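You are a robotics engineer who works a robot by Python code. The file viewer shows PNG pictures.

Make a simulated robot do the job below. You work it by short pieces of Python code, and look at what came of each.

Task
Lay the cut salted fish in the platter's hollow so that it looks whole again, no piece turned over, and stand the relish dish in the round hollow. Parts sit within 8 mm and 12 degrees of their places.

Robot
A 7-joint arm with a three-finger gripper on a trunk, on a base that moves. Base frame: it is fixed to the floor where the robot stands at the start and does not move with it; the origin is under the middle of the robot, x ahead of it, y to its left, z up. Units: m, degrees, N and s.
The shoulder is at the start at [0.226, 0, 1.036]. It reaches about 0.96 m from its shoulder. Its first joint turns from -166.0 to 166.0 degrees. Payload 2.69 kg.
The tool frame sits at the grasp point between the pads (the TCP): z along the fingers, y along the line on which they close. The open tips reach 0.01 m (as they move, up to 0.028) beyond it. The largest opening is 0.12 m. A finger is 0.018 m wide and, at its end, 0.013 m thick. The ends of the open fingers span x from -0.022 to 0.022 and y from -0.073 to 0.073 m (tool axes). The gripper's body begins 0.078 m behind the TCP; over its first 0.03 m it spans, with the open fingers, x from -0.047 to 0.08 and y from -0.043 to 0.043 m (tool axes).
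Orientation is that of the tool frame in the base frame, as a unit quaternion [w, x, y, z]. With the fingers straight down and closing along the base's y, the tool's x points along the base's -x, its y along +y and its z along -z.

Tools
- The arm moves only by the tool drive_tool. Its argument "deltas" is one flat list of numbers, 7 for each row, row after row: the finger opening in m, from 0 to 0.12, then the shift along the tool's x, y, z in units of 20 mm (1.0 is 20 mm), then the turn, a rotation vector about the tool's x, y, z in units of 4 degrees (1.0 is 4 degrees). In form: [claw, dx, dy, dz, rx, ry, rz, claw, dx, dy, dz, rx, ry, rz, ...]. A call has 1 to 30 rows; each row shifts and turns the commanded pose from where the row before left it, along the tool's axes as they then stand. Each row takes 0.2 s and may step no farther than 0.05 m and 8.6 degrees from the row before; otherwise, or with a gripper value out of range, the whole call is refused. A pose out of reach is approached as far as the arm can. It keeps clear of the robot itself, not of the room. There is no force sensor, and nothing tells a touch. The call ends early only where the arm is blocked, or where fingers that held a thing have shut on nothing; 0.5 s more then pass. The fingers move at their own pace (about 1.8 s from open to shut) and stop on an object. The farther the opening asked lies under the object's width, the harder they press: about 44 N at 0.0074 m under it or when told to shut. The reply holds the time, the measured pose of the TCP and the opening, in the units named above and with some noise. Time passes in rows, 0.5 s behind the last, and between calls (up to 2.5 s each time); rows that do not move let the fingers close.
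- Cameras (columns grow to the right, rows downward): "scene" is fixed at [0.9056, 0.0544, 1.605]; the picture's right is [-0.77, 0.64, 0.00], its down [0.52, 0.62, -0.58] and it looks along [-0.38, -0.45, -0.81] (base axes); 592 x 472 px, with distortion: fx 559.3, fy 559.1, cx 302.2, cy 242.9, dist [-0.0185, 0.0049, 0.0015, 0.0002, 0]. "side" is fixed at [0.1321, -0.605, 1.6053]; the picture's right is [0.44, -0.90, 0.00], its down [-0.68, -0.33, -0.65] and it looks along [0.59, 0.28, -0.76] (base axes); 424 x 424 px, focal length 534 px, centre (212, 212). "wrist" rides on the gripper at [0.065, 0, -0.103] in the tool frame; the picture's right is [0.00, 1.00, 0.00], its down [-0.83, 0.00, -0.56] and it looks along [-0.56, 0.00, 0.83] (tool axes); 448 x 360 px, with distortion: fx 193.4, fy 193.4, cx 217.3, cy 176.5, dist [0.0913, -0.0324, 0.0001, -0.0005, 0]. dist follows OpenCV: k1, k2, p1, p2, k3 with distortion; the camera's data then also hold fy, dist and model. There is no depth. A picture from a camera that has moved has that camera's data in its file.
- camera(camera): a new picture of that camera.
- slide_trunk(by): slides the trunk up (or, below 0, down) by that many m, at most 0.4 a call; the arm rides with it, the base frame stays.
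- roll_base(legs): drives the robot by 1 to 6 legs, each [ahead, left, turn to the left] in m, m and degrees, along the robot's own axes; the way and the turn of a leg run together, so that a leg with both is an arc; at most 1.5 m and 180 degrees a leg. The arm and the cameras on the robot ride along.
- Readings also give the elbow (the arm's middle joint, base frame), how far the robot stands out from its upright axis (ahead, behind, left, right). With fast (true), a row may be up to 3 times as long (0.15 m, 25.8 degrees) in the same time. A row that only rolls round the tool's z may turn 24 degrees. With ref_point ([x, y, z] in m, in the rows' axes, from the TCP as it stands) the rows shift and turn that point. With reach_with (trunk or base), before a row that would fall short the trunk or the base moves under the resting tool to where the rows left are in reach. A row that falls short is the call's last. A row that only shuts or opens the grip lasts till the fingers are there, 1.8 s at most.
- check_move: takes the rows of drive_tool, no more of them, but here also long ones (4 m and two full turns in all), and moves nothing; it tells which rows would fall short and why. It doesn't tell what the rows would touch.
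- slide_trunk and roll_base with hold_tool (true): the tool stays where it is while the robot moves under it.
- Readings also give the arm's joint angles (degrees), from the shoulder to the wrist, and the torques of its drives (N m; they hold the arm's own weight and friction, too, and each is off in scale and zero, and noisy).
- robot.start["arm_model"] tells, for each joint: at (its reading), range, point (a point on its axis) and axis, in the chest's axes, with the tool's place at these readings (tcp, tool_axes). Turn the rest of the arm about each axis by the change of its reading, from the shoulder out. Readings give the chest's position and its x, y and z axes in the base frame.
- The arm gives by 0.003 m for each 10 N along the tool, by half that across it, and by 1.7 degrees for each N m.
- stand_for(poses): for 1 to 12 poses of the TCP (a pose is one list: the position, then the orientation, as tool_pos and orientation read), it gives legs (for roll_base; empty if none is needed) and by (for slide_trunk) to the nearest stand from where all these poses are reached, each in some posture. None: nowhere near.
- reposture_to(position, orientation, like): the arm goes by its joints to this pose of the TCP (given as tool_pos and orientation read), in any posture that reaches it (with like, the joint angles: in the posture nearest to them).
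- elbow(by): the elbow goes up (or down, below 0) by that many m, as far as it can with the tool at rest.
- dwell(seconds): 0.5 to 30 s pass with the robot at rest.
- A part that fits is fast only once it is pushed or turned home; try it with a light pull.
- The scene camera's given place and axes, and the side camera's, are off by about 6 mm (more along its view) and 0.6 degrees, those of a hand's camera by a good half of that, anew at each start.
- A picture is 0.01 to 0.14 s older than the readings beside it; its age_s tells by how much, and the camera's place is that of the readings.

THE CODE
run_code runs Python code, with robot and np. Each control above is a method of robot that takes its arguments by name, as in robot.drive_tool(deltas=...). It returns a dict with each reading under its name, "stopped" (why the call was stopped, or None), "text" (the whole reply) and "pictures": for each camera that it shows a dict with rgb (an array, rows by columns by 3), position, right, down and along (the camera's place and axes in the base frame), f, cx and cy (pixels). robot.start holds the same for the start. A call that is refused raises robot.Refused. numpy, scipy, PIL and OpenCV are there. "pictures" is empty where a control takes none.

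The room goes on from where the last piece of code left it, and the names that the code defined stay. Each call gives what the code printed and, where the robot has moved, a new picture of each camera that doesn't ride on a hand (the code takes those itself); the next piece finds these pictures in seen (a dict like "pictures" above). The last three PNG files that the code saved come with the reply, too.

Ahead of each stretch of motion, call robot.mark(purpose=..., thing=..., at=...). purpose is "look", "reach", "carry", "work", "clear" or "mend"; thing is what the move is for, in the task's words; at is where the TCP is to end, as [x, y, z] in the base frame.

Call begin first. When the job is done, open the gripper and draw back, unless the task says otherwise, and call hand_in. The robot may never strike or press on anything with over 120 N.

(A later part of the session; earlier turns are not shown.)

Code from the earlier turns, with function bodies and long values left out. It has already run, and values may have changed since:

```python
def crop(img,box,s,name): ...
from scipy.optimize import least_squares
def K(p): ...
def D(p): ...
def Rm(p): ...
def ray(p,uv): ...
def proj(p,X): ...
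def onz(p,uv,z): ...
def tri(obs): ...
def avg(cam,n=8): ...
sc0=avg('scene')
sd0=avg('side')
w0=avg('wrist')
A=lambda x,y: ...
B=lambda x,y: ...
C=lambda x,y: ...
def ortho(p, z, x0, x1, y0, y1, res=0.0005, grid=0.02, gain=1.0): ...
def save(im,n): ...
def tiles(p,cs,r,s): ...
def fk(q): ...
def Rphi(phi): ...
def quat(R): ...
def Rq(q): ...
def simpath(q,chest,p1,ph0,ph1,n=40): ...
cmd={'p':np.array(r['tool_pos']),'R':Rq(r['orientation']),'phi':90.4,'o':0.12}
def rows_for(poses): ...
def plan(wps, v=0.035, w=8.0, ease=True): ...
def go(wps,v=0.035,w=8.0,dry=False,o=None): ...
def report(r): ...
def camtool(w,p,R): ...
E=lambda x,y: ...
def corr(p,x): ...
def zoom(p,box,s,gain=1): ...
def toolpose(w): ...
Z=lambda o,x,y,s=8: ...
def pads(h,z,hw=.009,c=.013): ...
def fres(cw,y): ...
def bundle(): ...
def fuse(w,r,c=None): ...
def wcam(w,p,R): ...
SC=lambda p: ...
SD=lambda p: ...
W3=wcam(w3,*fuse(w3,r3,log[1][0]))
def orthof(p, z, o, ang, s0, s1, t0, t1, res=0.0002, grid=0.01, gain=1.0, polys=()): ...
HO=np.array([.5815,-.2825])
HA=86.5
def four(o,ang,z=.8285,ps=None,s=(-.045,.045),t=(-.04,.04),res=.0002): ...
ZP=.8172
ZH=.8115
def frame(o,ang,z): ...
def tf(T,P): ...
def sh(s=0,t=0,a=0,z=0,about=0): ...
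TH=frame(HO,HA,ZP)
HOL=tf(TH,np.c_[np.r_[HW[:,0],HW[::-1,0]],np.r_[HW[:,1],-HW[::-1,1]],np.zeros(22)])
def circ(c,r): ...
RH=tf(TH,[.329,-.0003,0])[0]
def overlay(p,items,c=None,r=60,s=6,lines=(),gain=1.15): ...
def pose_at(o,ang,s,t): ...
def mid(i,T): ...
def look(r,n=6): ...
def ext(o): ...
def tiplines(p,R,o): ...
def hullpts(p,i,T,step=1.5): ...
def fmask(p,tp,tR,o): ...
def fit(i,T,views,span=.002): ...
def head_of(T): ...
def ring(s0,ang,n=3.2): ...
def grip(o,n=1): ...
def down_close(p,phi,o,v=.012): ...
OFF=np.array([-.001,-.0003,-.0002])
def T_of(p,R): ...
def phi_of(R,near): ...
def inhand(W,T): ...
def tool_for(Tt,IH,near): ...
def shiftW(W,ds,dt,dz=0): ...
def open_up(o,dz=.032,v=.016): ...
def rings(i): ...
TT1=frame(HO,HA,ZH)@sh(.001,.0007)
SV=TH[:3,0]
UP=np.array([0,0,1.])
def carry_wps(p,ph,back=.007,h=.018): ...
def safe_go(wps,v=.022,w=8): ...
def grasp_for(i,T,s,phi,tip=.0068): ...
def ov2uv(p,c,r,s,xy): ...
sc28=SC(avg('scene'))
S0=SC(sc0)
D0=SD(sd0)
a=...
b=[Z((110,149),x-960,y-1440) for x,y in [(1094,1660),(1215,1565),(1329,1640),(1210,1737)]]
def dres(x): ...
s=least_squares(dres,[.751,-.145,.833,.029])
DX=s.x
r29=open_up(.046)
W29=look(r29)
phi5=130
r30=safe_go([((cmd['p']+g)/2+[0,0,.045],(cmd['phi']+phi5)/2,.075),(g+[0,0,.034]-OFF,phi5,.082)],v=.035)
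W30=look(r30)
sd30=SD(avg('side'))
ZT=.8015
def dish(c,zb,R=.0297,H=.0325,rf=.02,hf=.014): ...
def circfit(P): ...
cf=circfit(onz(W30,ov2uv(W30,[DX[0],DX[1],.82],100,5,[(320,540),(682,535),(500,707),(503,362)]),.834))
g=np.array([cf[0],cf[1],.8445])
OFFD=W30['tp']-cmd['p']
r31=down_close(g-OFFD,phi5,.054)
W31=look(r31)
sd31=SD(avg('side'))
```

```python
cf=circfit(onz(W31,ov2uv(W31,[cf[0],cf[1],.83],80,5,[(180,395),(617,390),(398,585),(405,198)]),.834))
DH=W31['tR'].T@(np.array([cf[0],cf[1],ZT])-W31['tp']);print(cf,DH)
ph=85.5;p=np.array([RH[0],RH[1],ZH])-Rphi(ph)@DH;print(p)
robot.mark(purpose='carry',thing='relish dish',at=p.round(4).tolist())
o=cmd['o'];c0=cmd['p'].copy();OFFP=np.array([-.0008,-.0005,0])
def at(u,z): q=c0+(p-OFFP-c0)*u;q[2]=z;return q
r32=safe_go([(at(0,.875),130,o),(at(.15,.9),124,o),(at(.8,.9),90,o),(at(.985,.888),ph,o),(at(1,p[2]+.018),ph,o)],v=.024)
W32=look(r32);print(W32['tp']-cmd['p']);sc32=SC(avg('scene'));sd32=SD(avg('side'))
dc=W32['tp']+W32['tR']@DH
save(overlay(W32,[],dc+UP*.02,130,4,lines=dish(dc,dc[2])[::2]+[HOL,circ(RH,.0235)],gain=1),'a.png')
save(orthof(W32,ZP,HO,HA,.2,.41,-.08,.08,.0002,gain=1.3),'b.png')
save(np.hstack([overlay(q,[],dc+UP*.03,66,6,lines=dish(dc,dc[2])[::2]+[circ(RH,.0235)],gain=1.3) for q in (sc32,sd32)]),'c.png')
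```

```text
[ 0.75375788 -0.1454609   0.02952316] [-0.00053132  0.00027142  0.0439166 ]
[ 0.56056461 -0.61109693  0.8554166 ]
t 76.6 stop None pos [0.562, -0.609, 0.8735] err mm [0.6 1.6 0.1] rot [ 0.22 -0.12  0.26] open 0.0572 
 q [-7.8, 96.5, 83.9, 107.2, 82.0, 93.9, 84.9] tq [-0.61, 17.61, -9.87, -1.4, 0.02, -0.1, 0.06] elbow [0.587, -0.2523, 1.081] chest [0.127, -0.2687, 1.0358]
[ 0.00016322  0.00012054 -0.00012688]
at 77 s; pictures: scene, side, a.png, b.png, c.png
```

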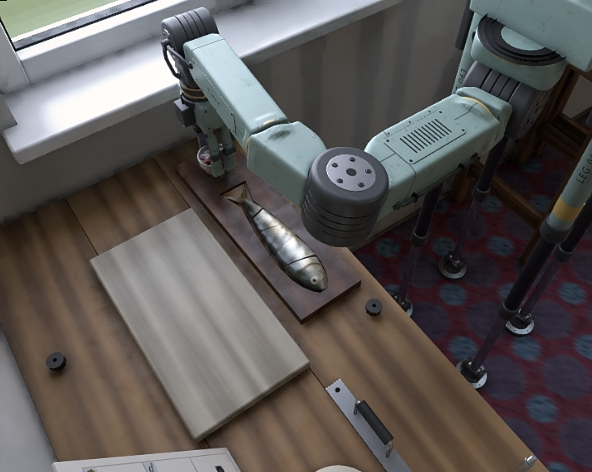

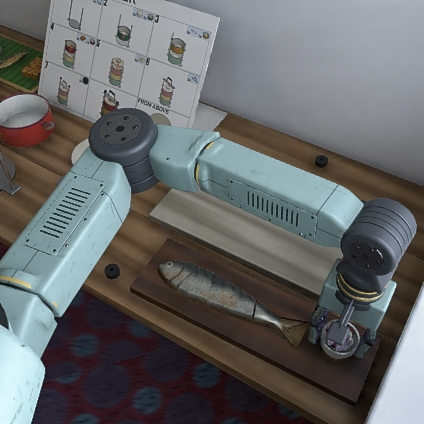

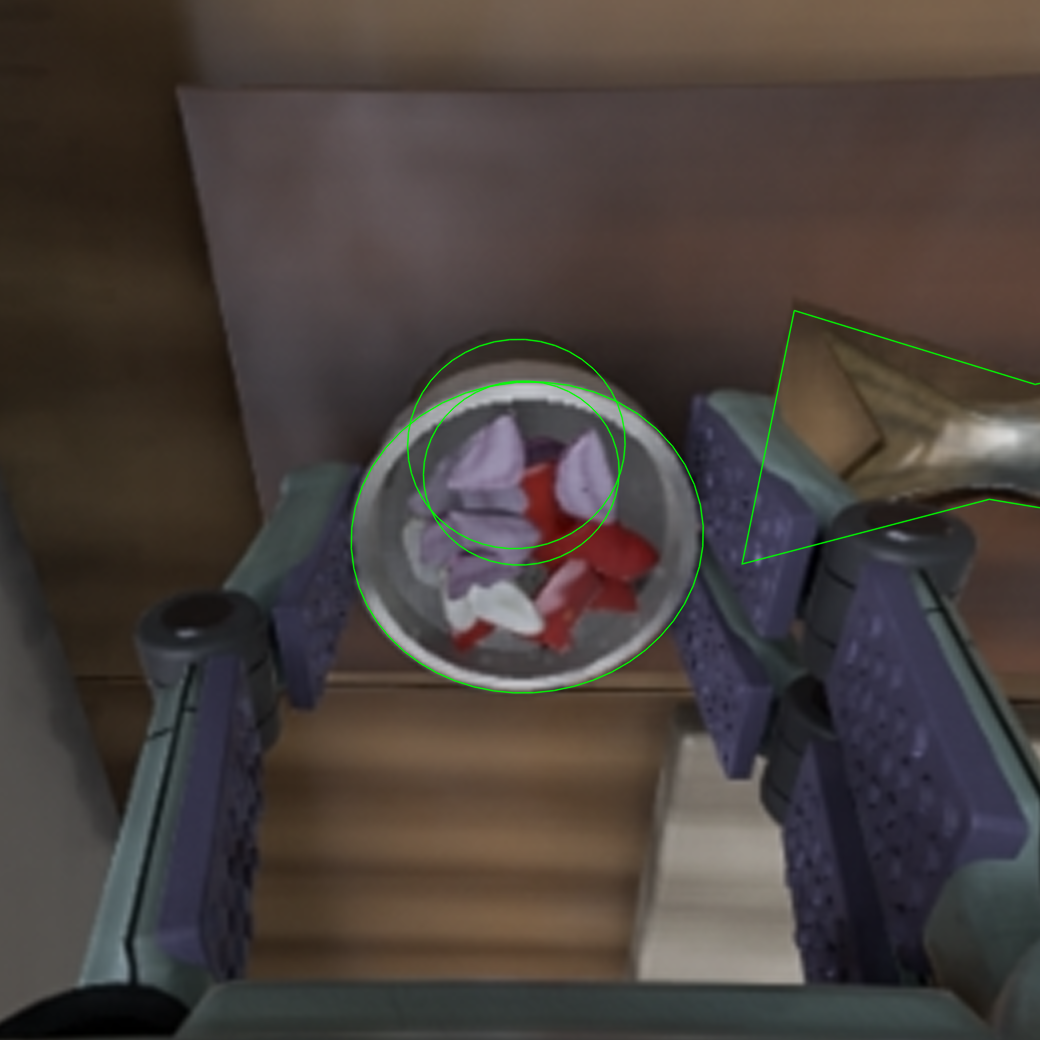

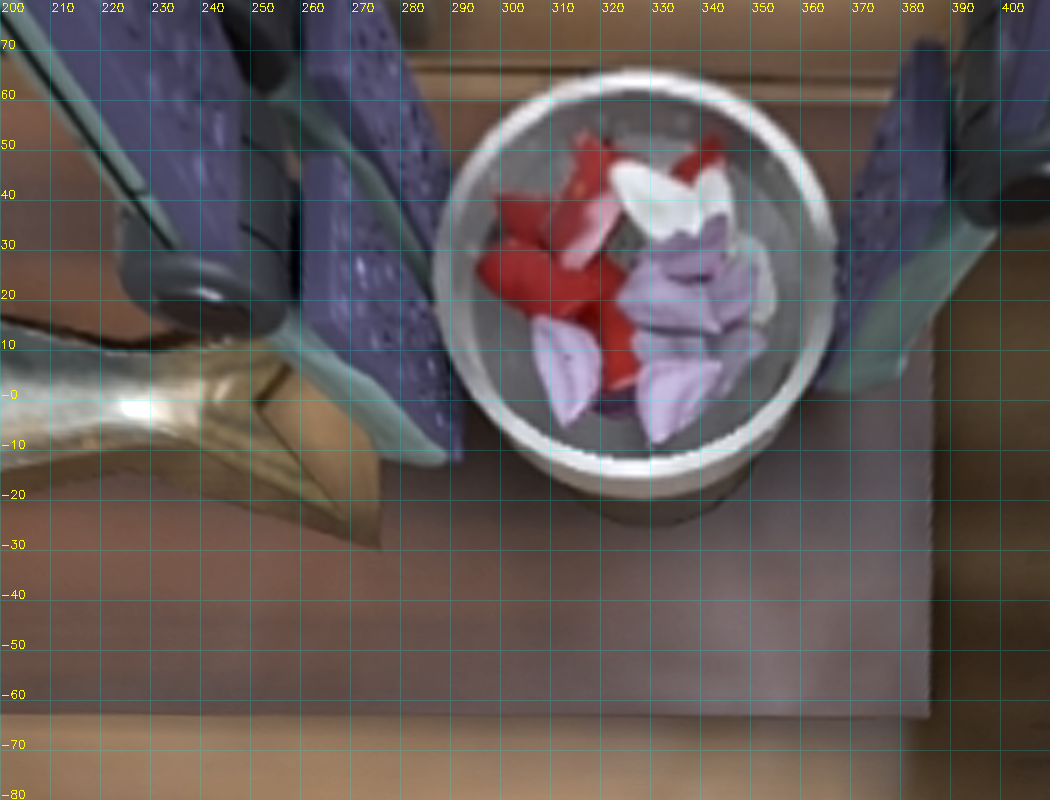

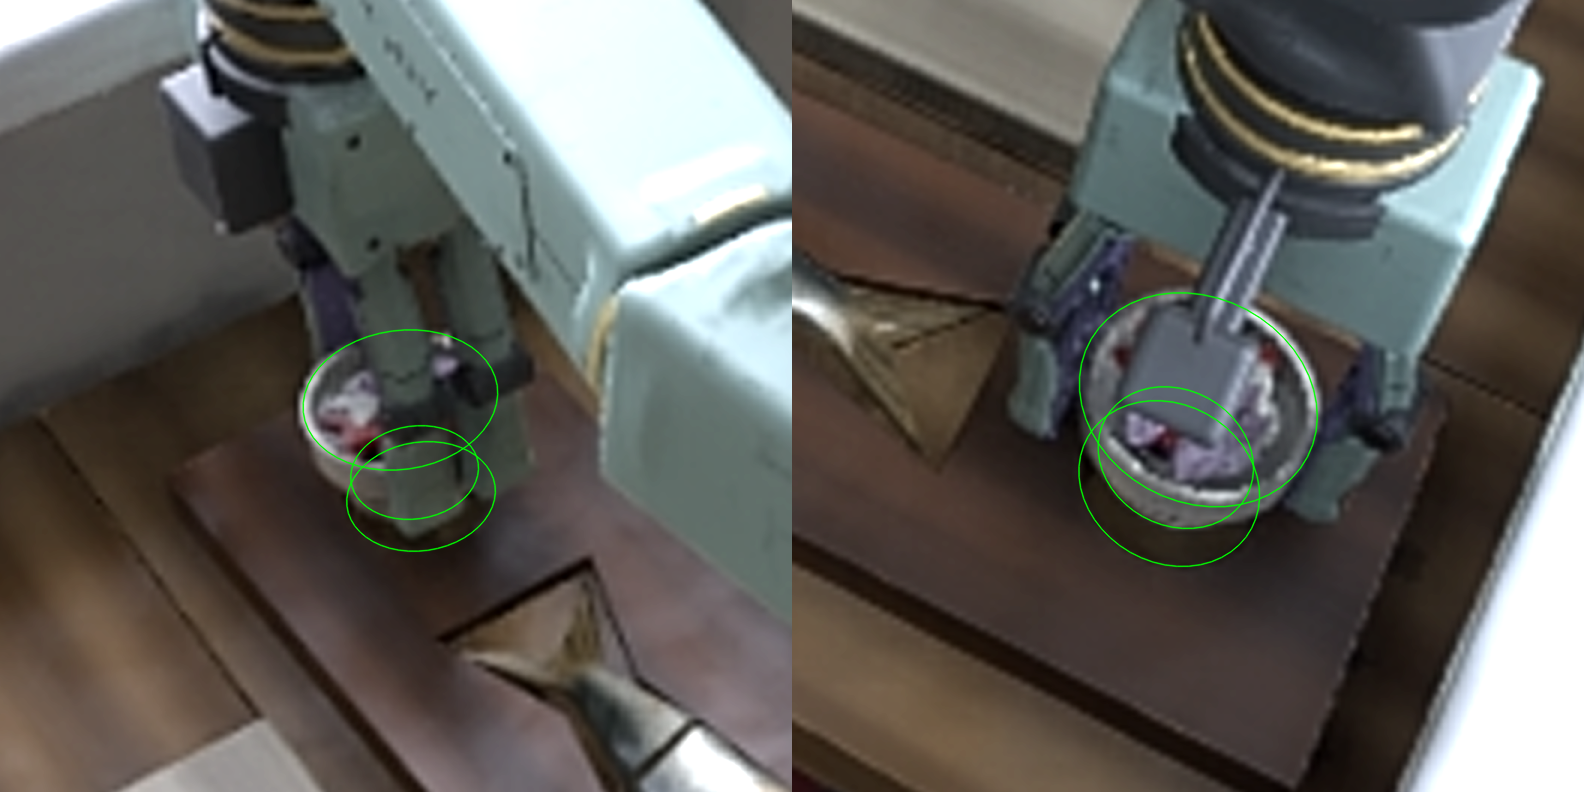

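```python
OFFP=shiftW(W32,-.4,1.5)['tp']-cmd['p'];print(OFFP)
r33=go([(p-OFFP+UP*.009,ph,o),(p-OFFP+UP*.0001,ph,o)],v=.006)
W33=look(r33);print(W33['tp']-cmd['p']);sc33=SC(avg('scene'));sd33=SD(avg('side'))
dc=W33['tp']+W33['tR']@DH
save(overlay(W33,[],dc+UP*.02,130,4,lines=dish(dc,dc[2])[:1]+[HOL,circ(RH,.0235)],gain=1.3),'a.png')
save(np.hstack([overlay(q,[],dc+UP*.03,50,8,lines=dish(RH,ZH)[:1],gain=1.5) for q in (sc33,sd33)]),'c.png')
```

```text
[ 0.00168484  0.00042822 -0.00012688]
t 77.9 stop None pos [0.5588, -0.6124, 0.8583] err mm [-0.1 -0.9  2.7] rot [ 0.11 -0.23  0.26] open 0.0572 
 q [-7.5, 95.4, 85.5, 107.7, 83.6, 92.7, 84.3] tq [1.37, 15.89, -7.86, -1.05, -0.27, -0.46, 0.07] elbow [0.5878, -0.2558, 1.0704] chest [0.1268, -0.2684, 1.0359]
[-5.73985190e-05 -8.05553739e-04  1.23379046e-03]
at 78 s; pictures: scene, side, a.png, c.png
```

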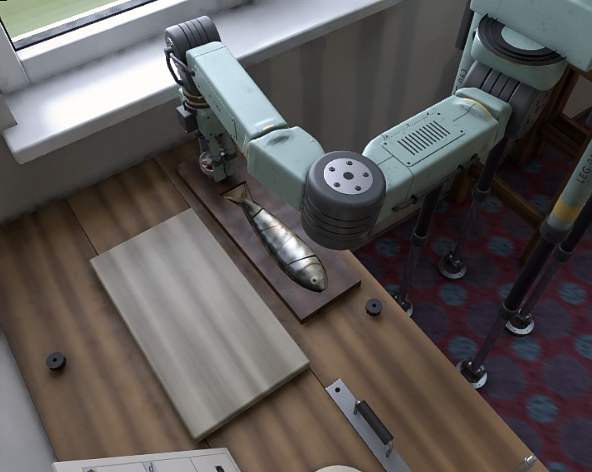

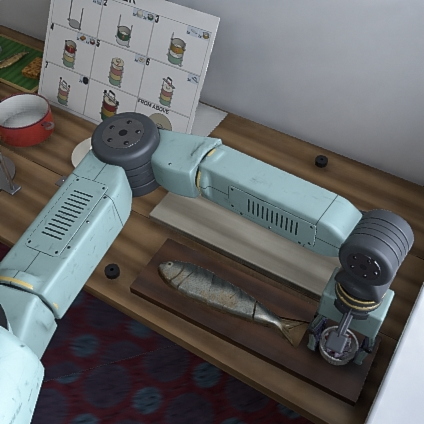

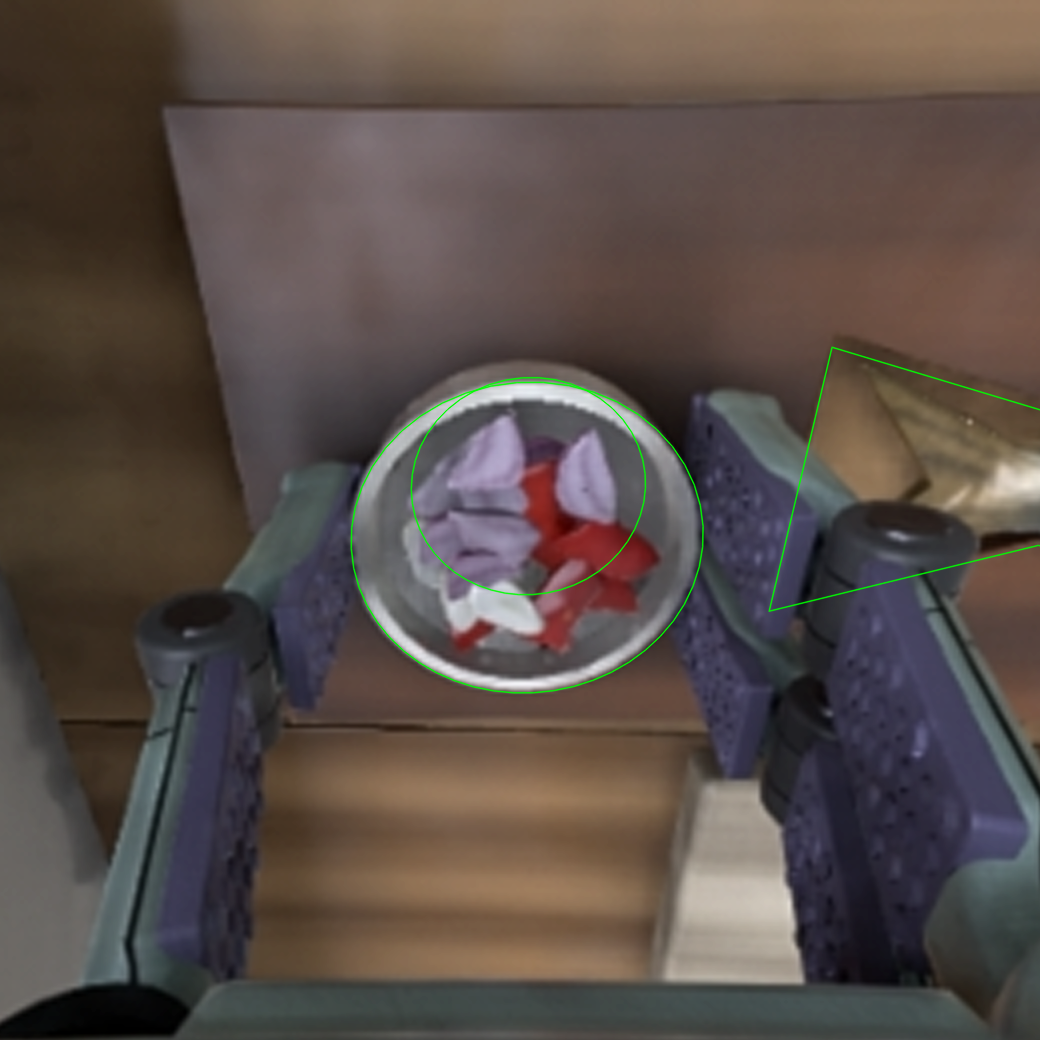

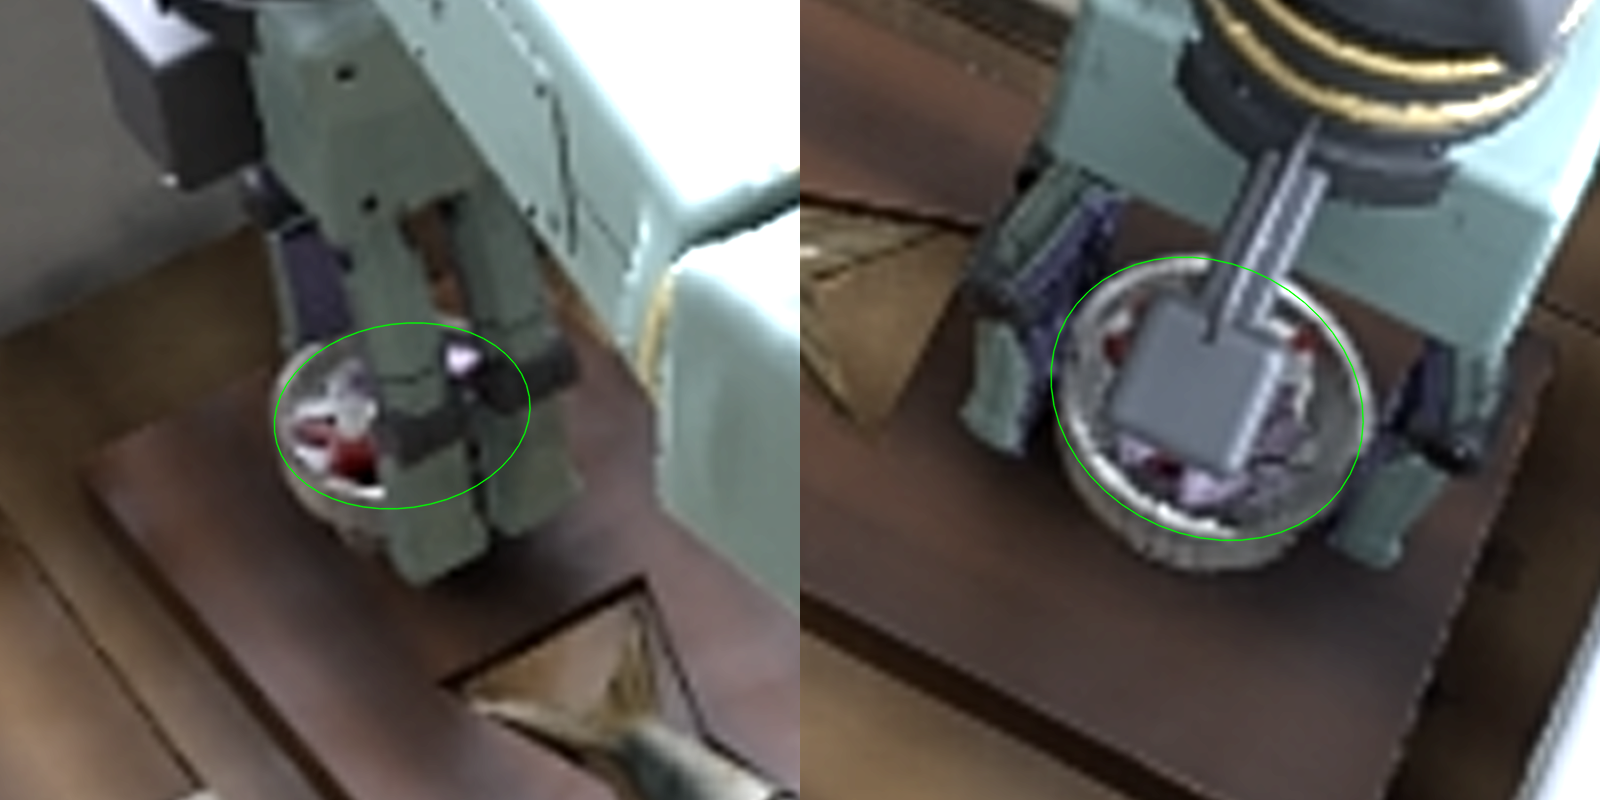

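```python
robot.mark(purpose='clear',thing='relish dish',at=(cmd['p']+[0,0,.028]).round(4).tolist())
r34=open_up(.076,dz=.028,v=.014);W34=look(r34);sc34=SC(avg('scene'));sd34=SD(avg('side'))
c34=np.array([RH[0],RH[1],.83])
save(overlay(W34,[],c34,110,5,lines=[HOL],gain=1.3),'a.png')
save(np.hstack([overlay(q,[],c34,40,10,lines=dish(RH,ZH)[:1],gain=1.5) for q in (sc34,sd34)]),'c.png')
save(np.hstack([orthof(W34,z,HO,HA,.26,.40,-.07,.07,.0002,gain=1.3) for z in (ZP,ZH+.0325)]),'b.png')
```

```text
t 79.7 stop None pos [0.5588, -0.6124, 0.8822] err mm [-0.1 -0.9 -1.4] rot [ 0.11 -0.23  0.26] open 0.0758 
 q [-7.4, 97.3, 83.3, 106.8, 81.1, 94.4, 84.6] tq [0.12, 17.8, -9.23, -2.09, -0.13, 0.04, 0.08] elbow [0.5842, -0.2548, 1.088] chest [0.1269, -0.2687, 1.0358]
at 80 s; pictures: scene, side, a.png, c.png, b.png
```

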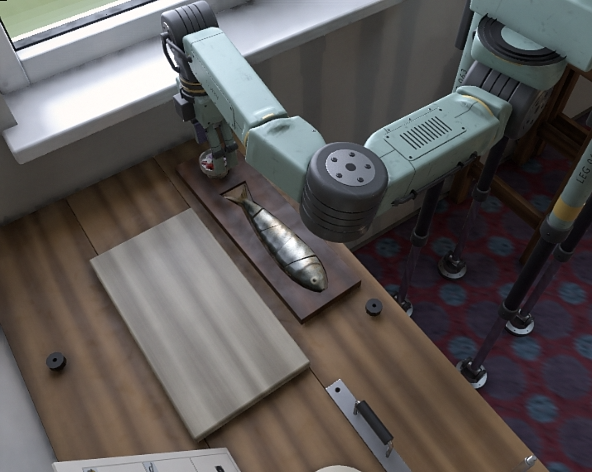

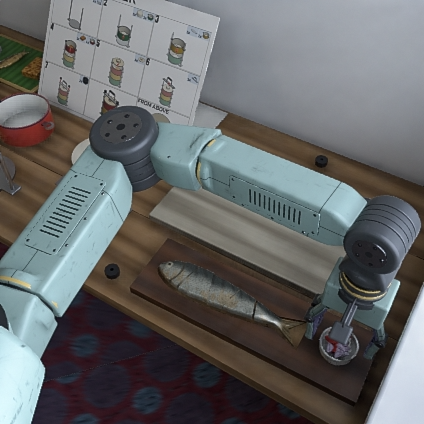

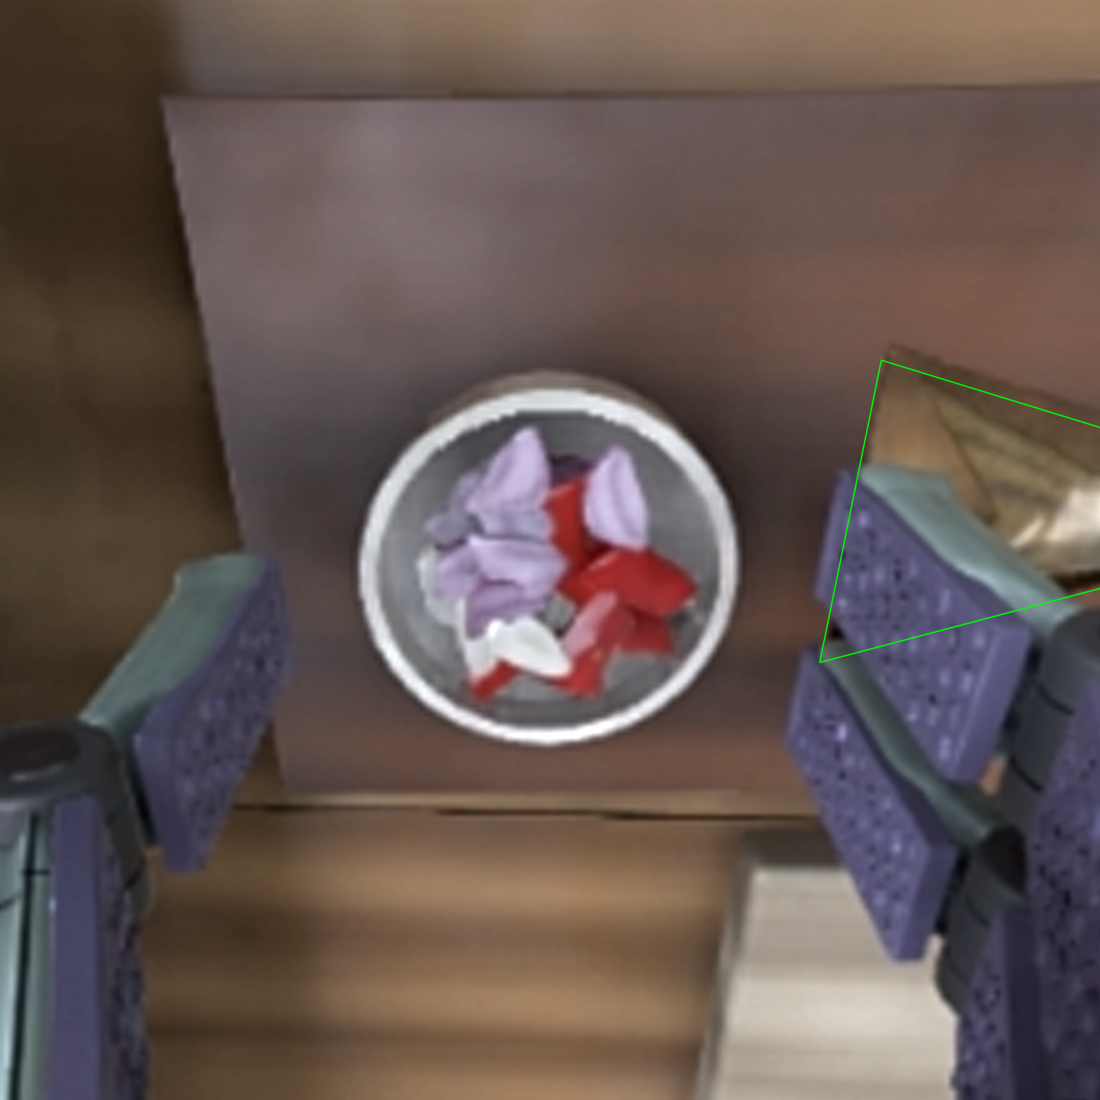

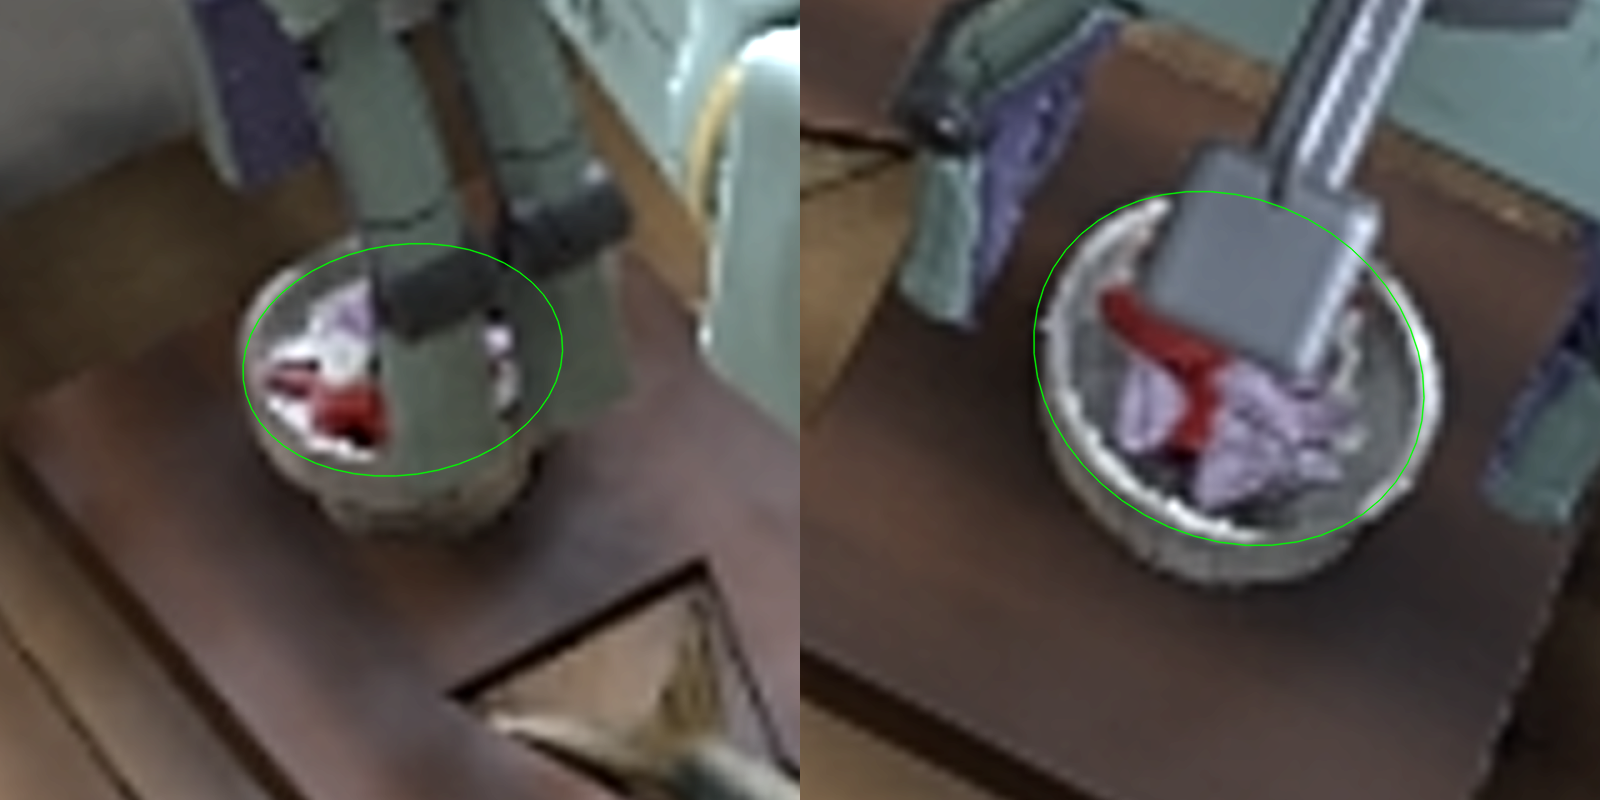

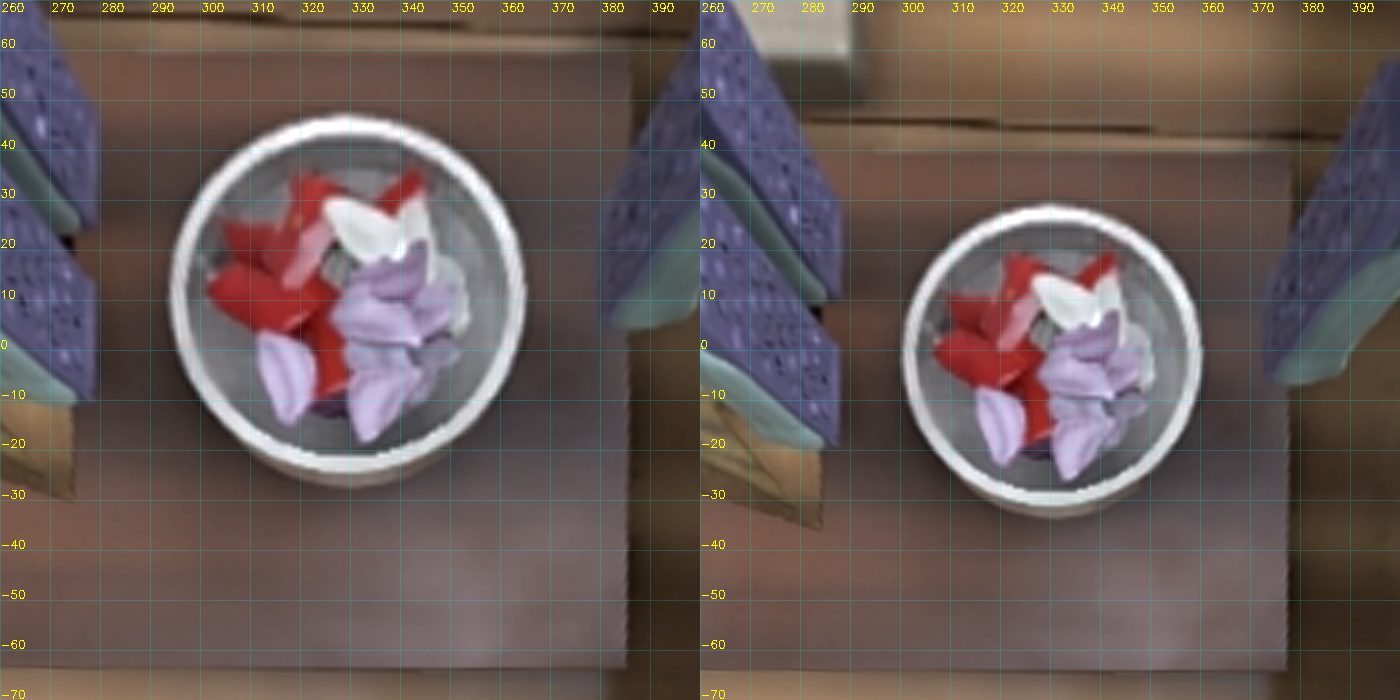

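```python
robot.mark(purpose='clear',thing='relish dish',at=[.56,-.46,1.01])
r35=safe_go([((.559,-.585,.902),85.5,.078),((.56,-.46,1.01),86.5,.12)],v=.03)
W35=look(r35);sc35=SC(avg('scene'));sd35=SD(avg('side'))
crop(W35['rgb'],(0,0,448,280),3,'a.png')
NOM=frame(HO,HA,ZH+.0008)@sh(.0022)
def strip(q,r_,s_,items): 
    return overlay(q,items,tf(TH,[.17,0,0]),r_,s_,lines=([HOL]+dish(RH,ZH+.001)[:1]) if items else [],gain=1.3)
a=strip(W35,170,5,[(i,NOM) for i in range(5)]);b=strip(W35,170,5,[])
save(np.vstack([a[650:1050],b[650:1050]]),'b.png')
save(np.hstack([strip(sd35,120,4,[]),strip(sc35,96,5,[])]),'c.png')
```

```text
t 81.6 stop None pos [0.5588, -0.4593, 1.009] err mm [-1.2  0.7 -1. ] rot [ 0.11 -0.23  0.06] open 0.1199 
 q [-31.8, 106.1, 65.8, 117.2, 64.2, 103.0, 92.1] tq [0.25, 14.5, -7.24, -4.11, -0.12, 0.06, 0.06] elbow [0.5302, -0.113, 1.1505] chest [0.1287, -0.2684, 1.0368]
at 82 s; pictures: scene, side, a.png, b.png, c.png
```

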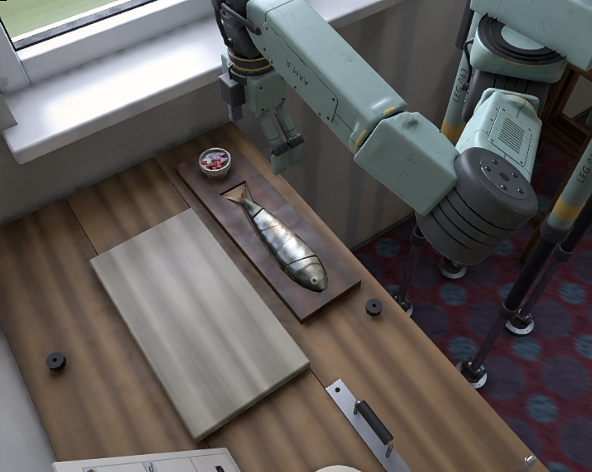

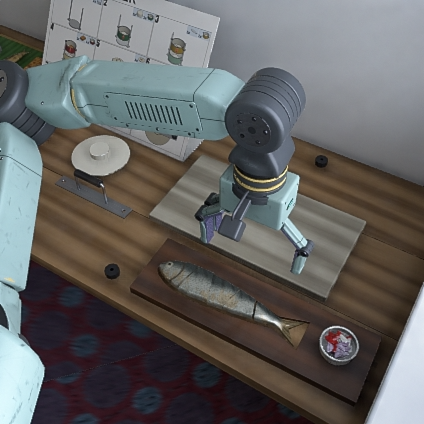

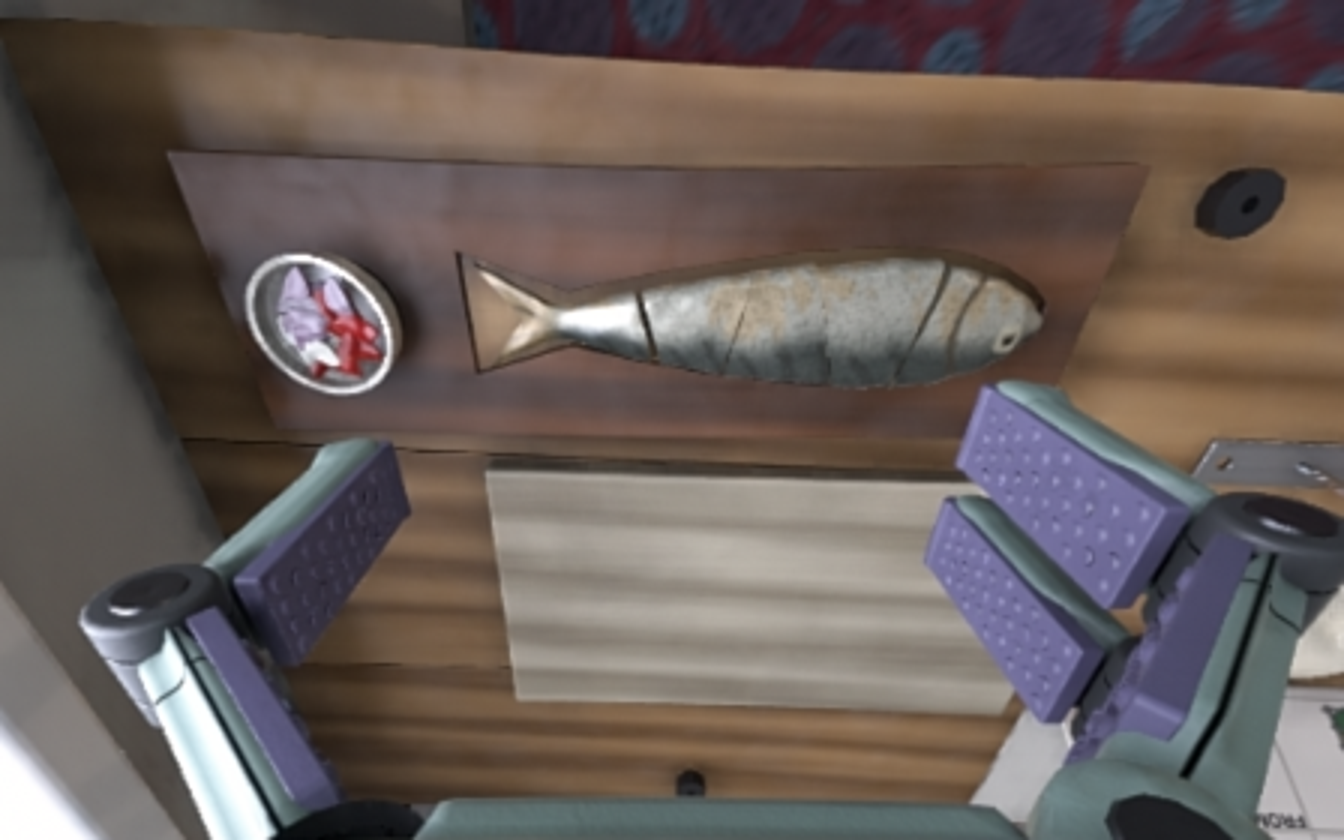

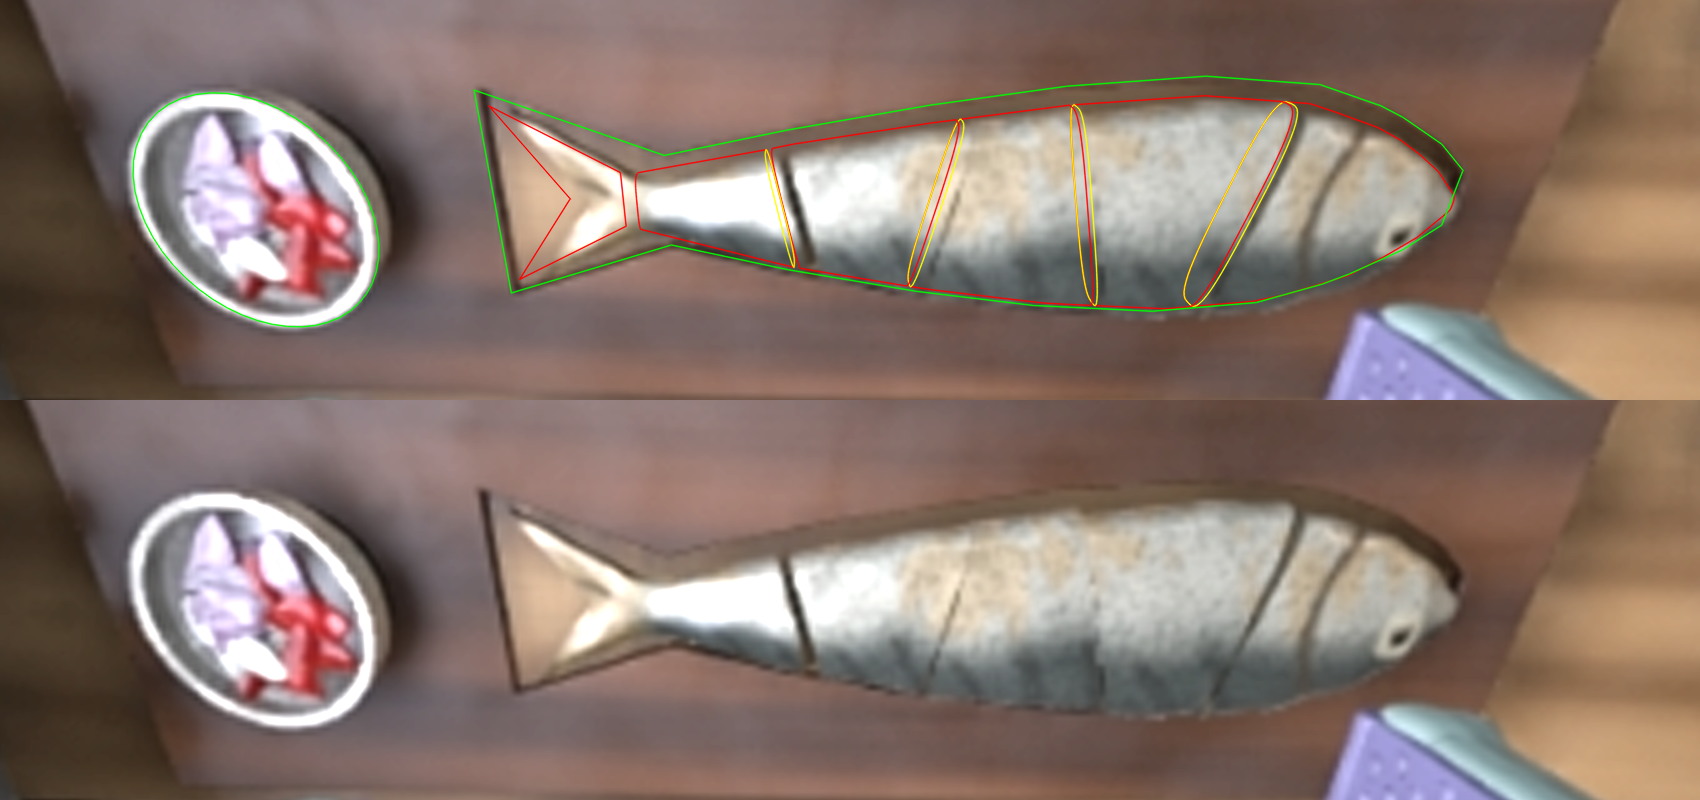

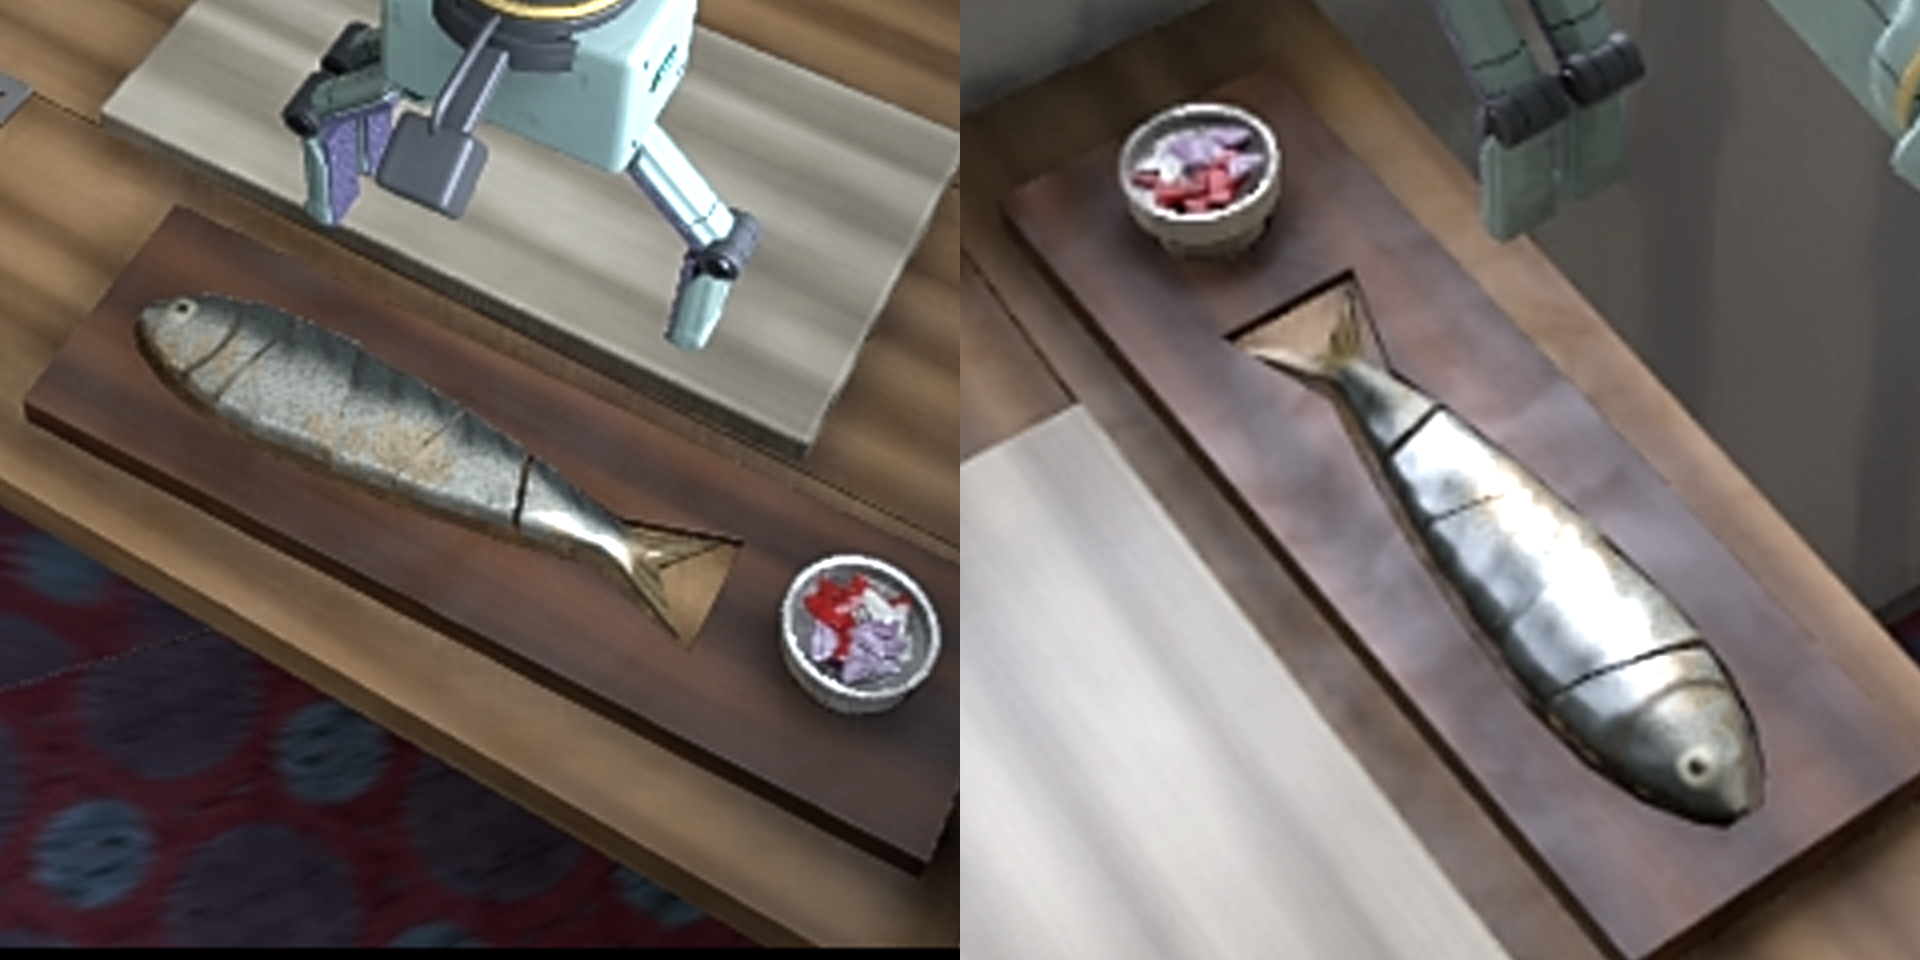

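```python
cc=tf(TH,[.17,0,0])
a=ov2uv(sc35,cc,96,5,[(1120-960,168),(1200-960,102),(1281-960,155),(1198-960,221)]);b=ov2uv(sd35,cc,120,4,[(782,622),(855,556),(941,635),(868,699)])
w=ov2uv(W35,cc,170,5,[(127,650+175),(215,650+90),(381,650+250),(292,650+329)])
def dres(x): return np.concatenate([np.linalg.norm(onz(q,u,x[2])[:,:2]-x[:2],axis=1)-x[3] for q,u in ((sc35,a),(sd35,b),(shiftW(W35,1,-.3),w))])*1000
s=least_squares(dres,[*RH[:2],.845,.03]);print('rim',s.x.round(4),s.fun.round(1),'offset mm',((s.x[:2]-RH[:2])*1000).round(1),'foot below platter top mm',round((ZP-(s.x[2]-.0325))*1000,1))
save(np.vstack([orthof(shiftW(W35,1,-.3),z,HO,HA,-.02,.37,-.042,.042,.00025,gain=1.3) for z in (ZP,.832)]),'a.png')
```

```text
rim [ 0.5604 -0.6123  0.8464  0.0302] [-0.8  0.6  0.1  0.1 -0.8 -0.4  0.8 -0.2 -0.5 -0.1  1.1  0. ] offset mm [-0.7 -1.5] foot below platter top mm 3.3
at 82 s; pictures: a.png
```

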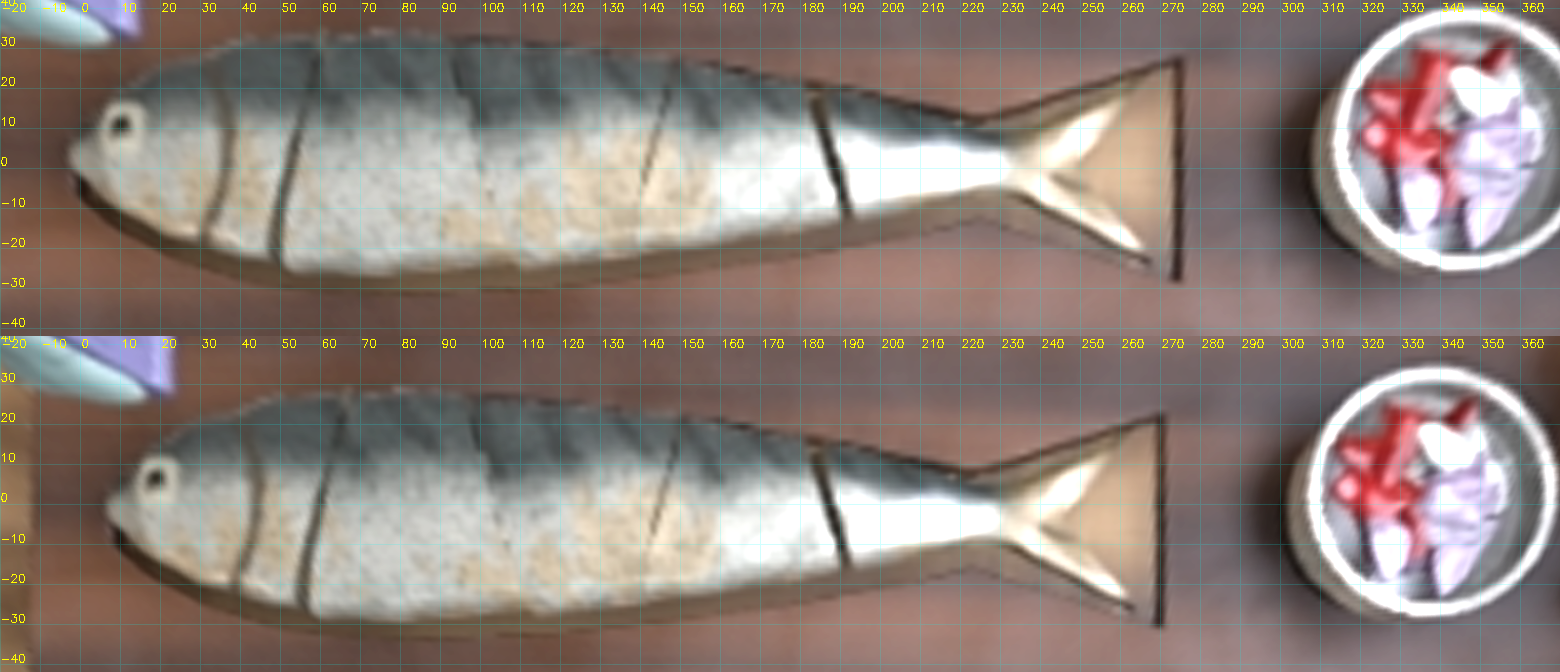

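```python
c=np.array([.5604,-.6123,ZP])
save(np.hstack([overlay(sc35,[],c+UP*.012,24,14,gain=2),overlay(sc35,[],c+UP*.012,24,14,lines=[circ(RH,.0233),circ(c,.02)],gain=2),overlay(S0,[],c+UP*.012,24,14,lines=[circ(RH,.0233),circ(RH-UP*.005,.0233)],gain=2)]),'a.png')
box=lambda z:tf(TH,[(s_,t_,z) for s_,t_ in [(u,.0613) for u in np.linspace(-.0227,.386,30)]+[(u,-.0613) for u in np.linspace(.386,-.0227,30)]])
save(np.hstack([overlay(q,[],tf(TH,[s_,t_,0]),40,8,lines=[box(0),box(-.016),HOL,HOL-UP*.005],gain=1.6) for q,s_,t_ in ((W3,.34,.06),(S0,0,.04),(D0,0,-.04))]),'b.png')
```

```text
at 82 s; pictures: b.png
```

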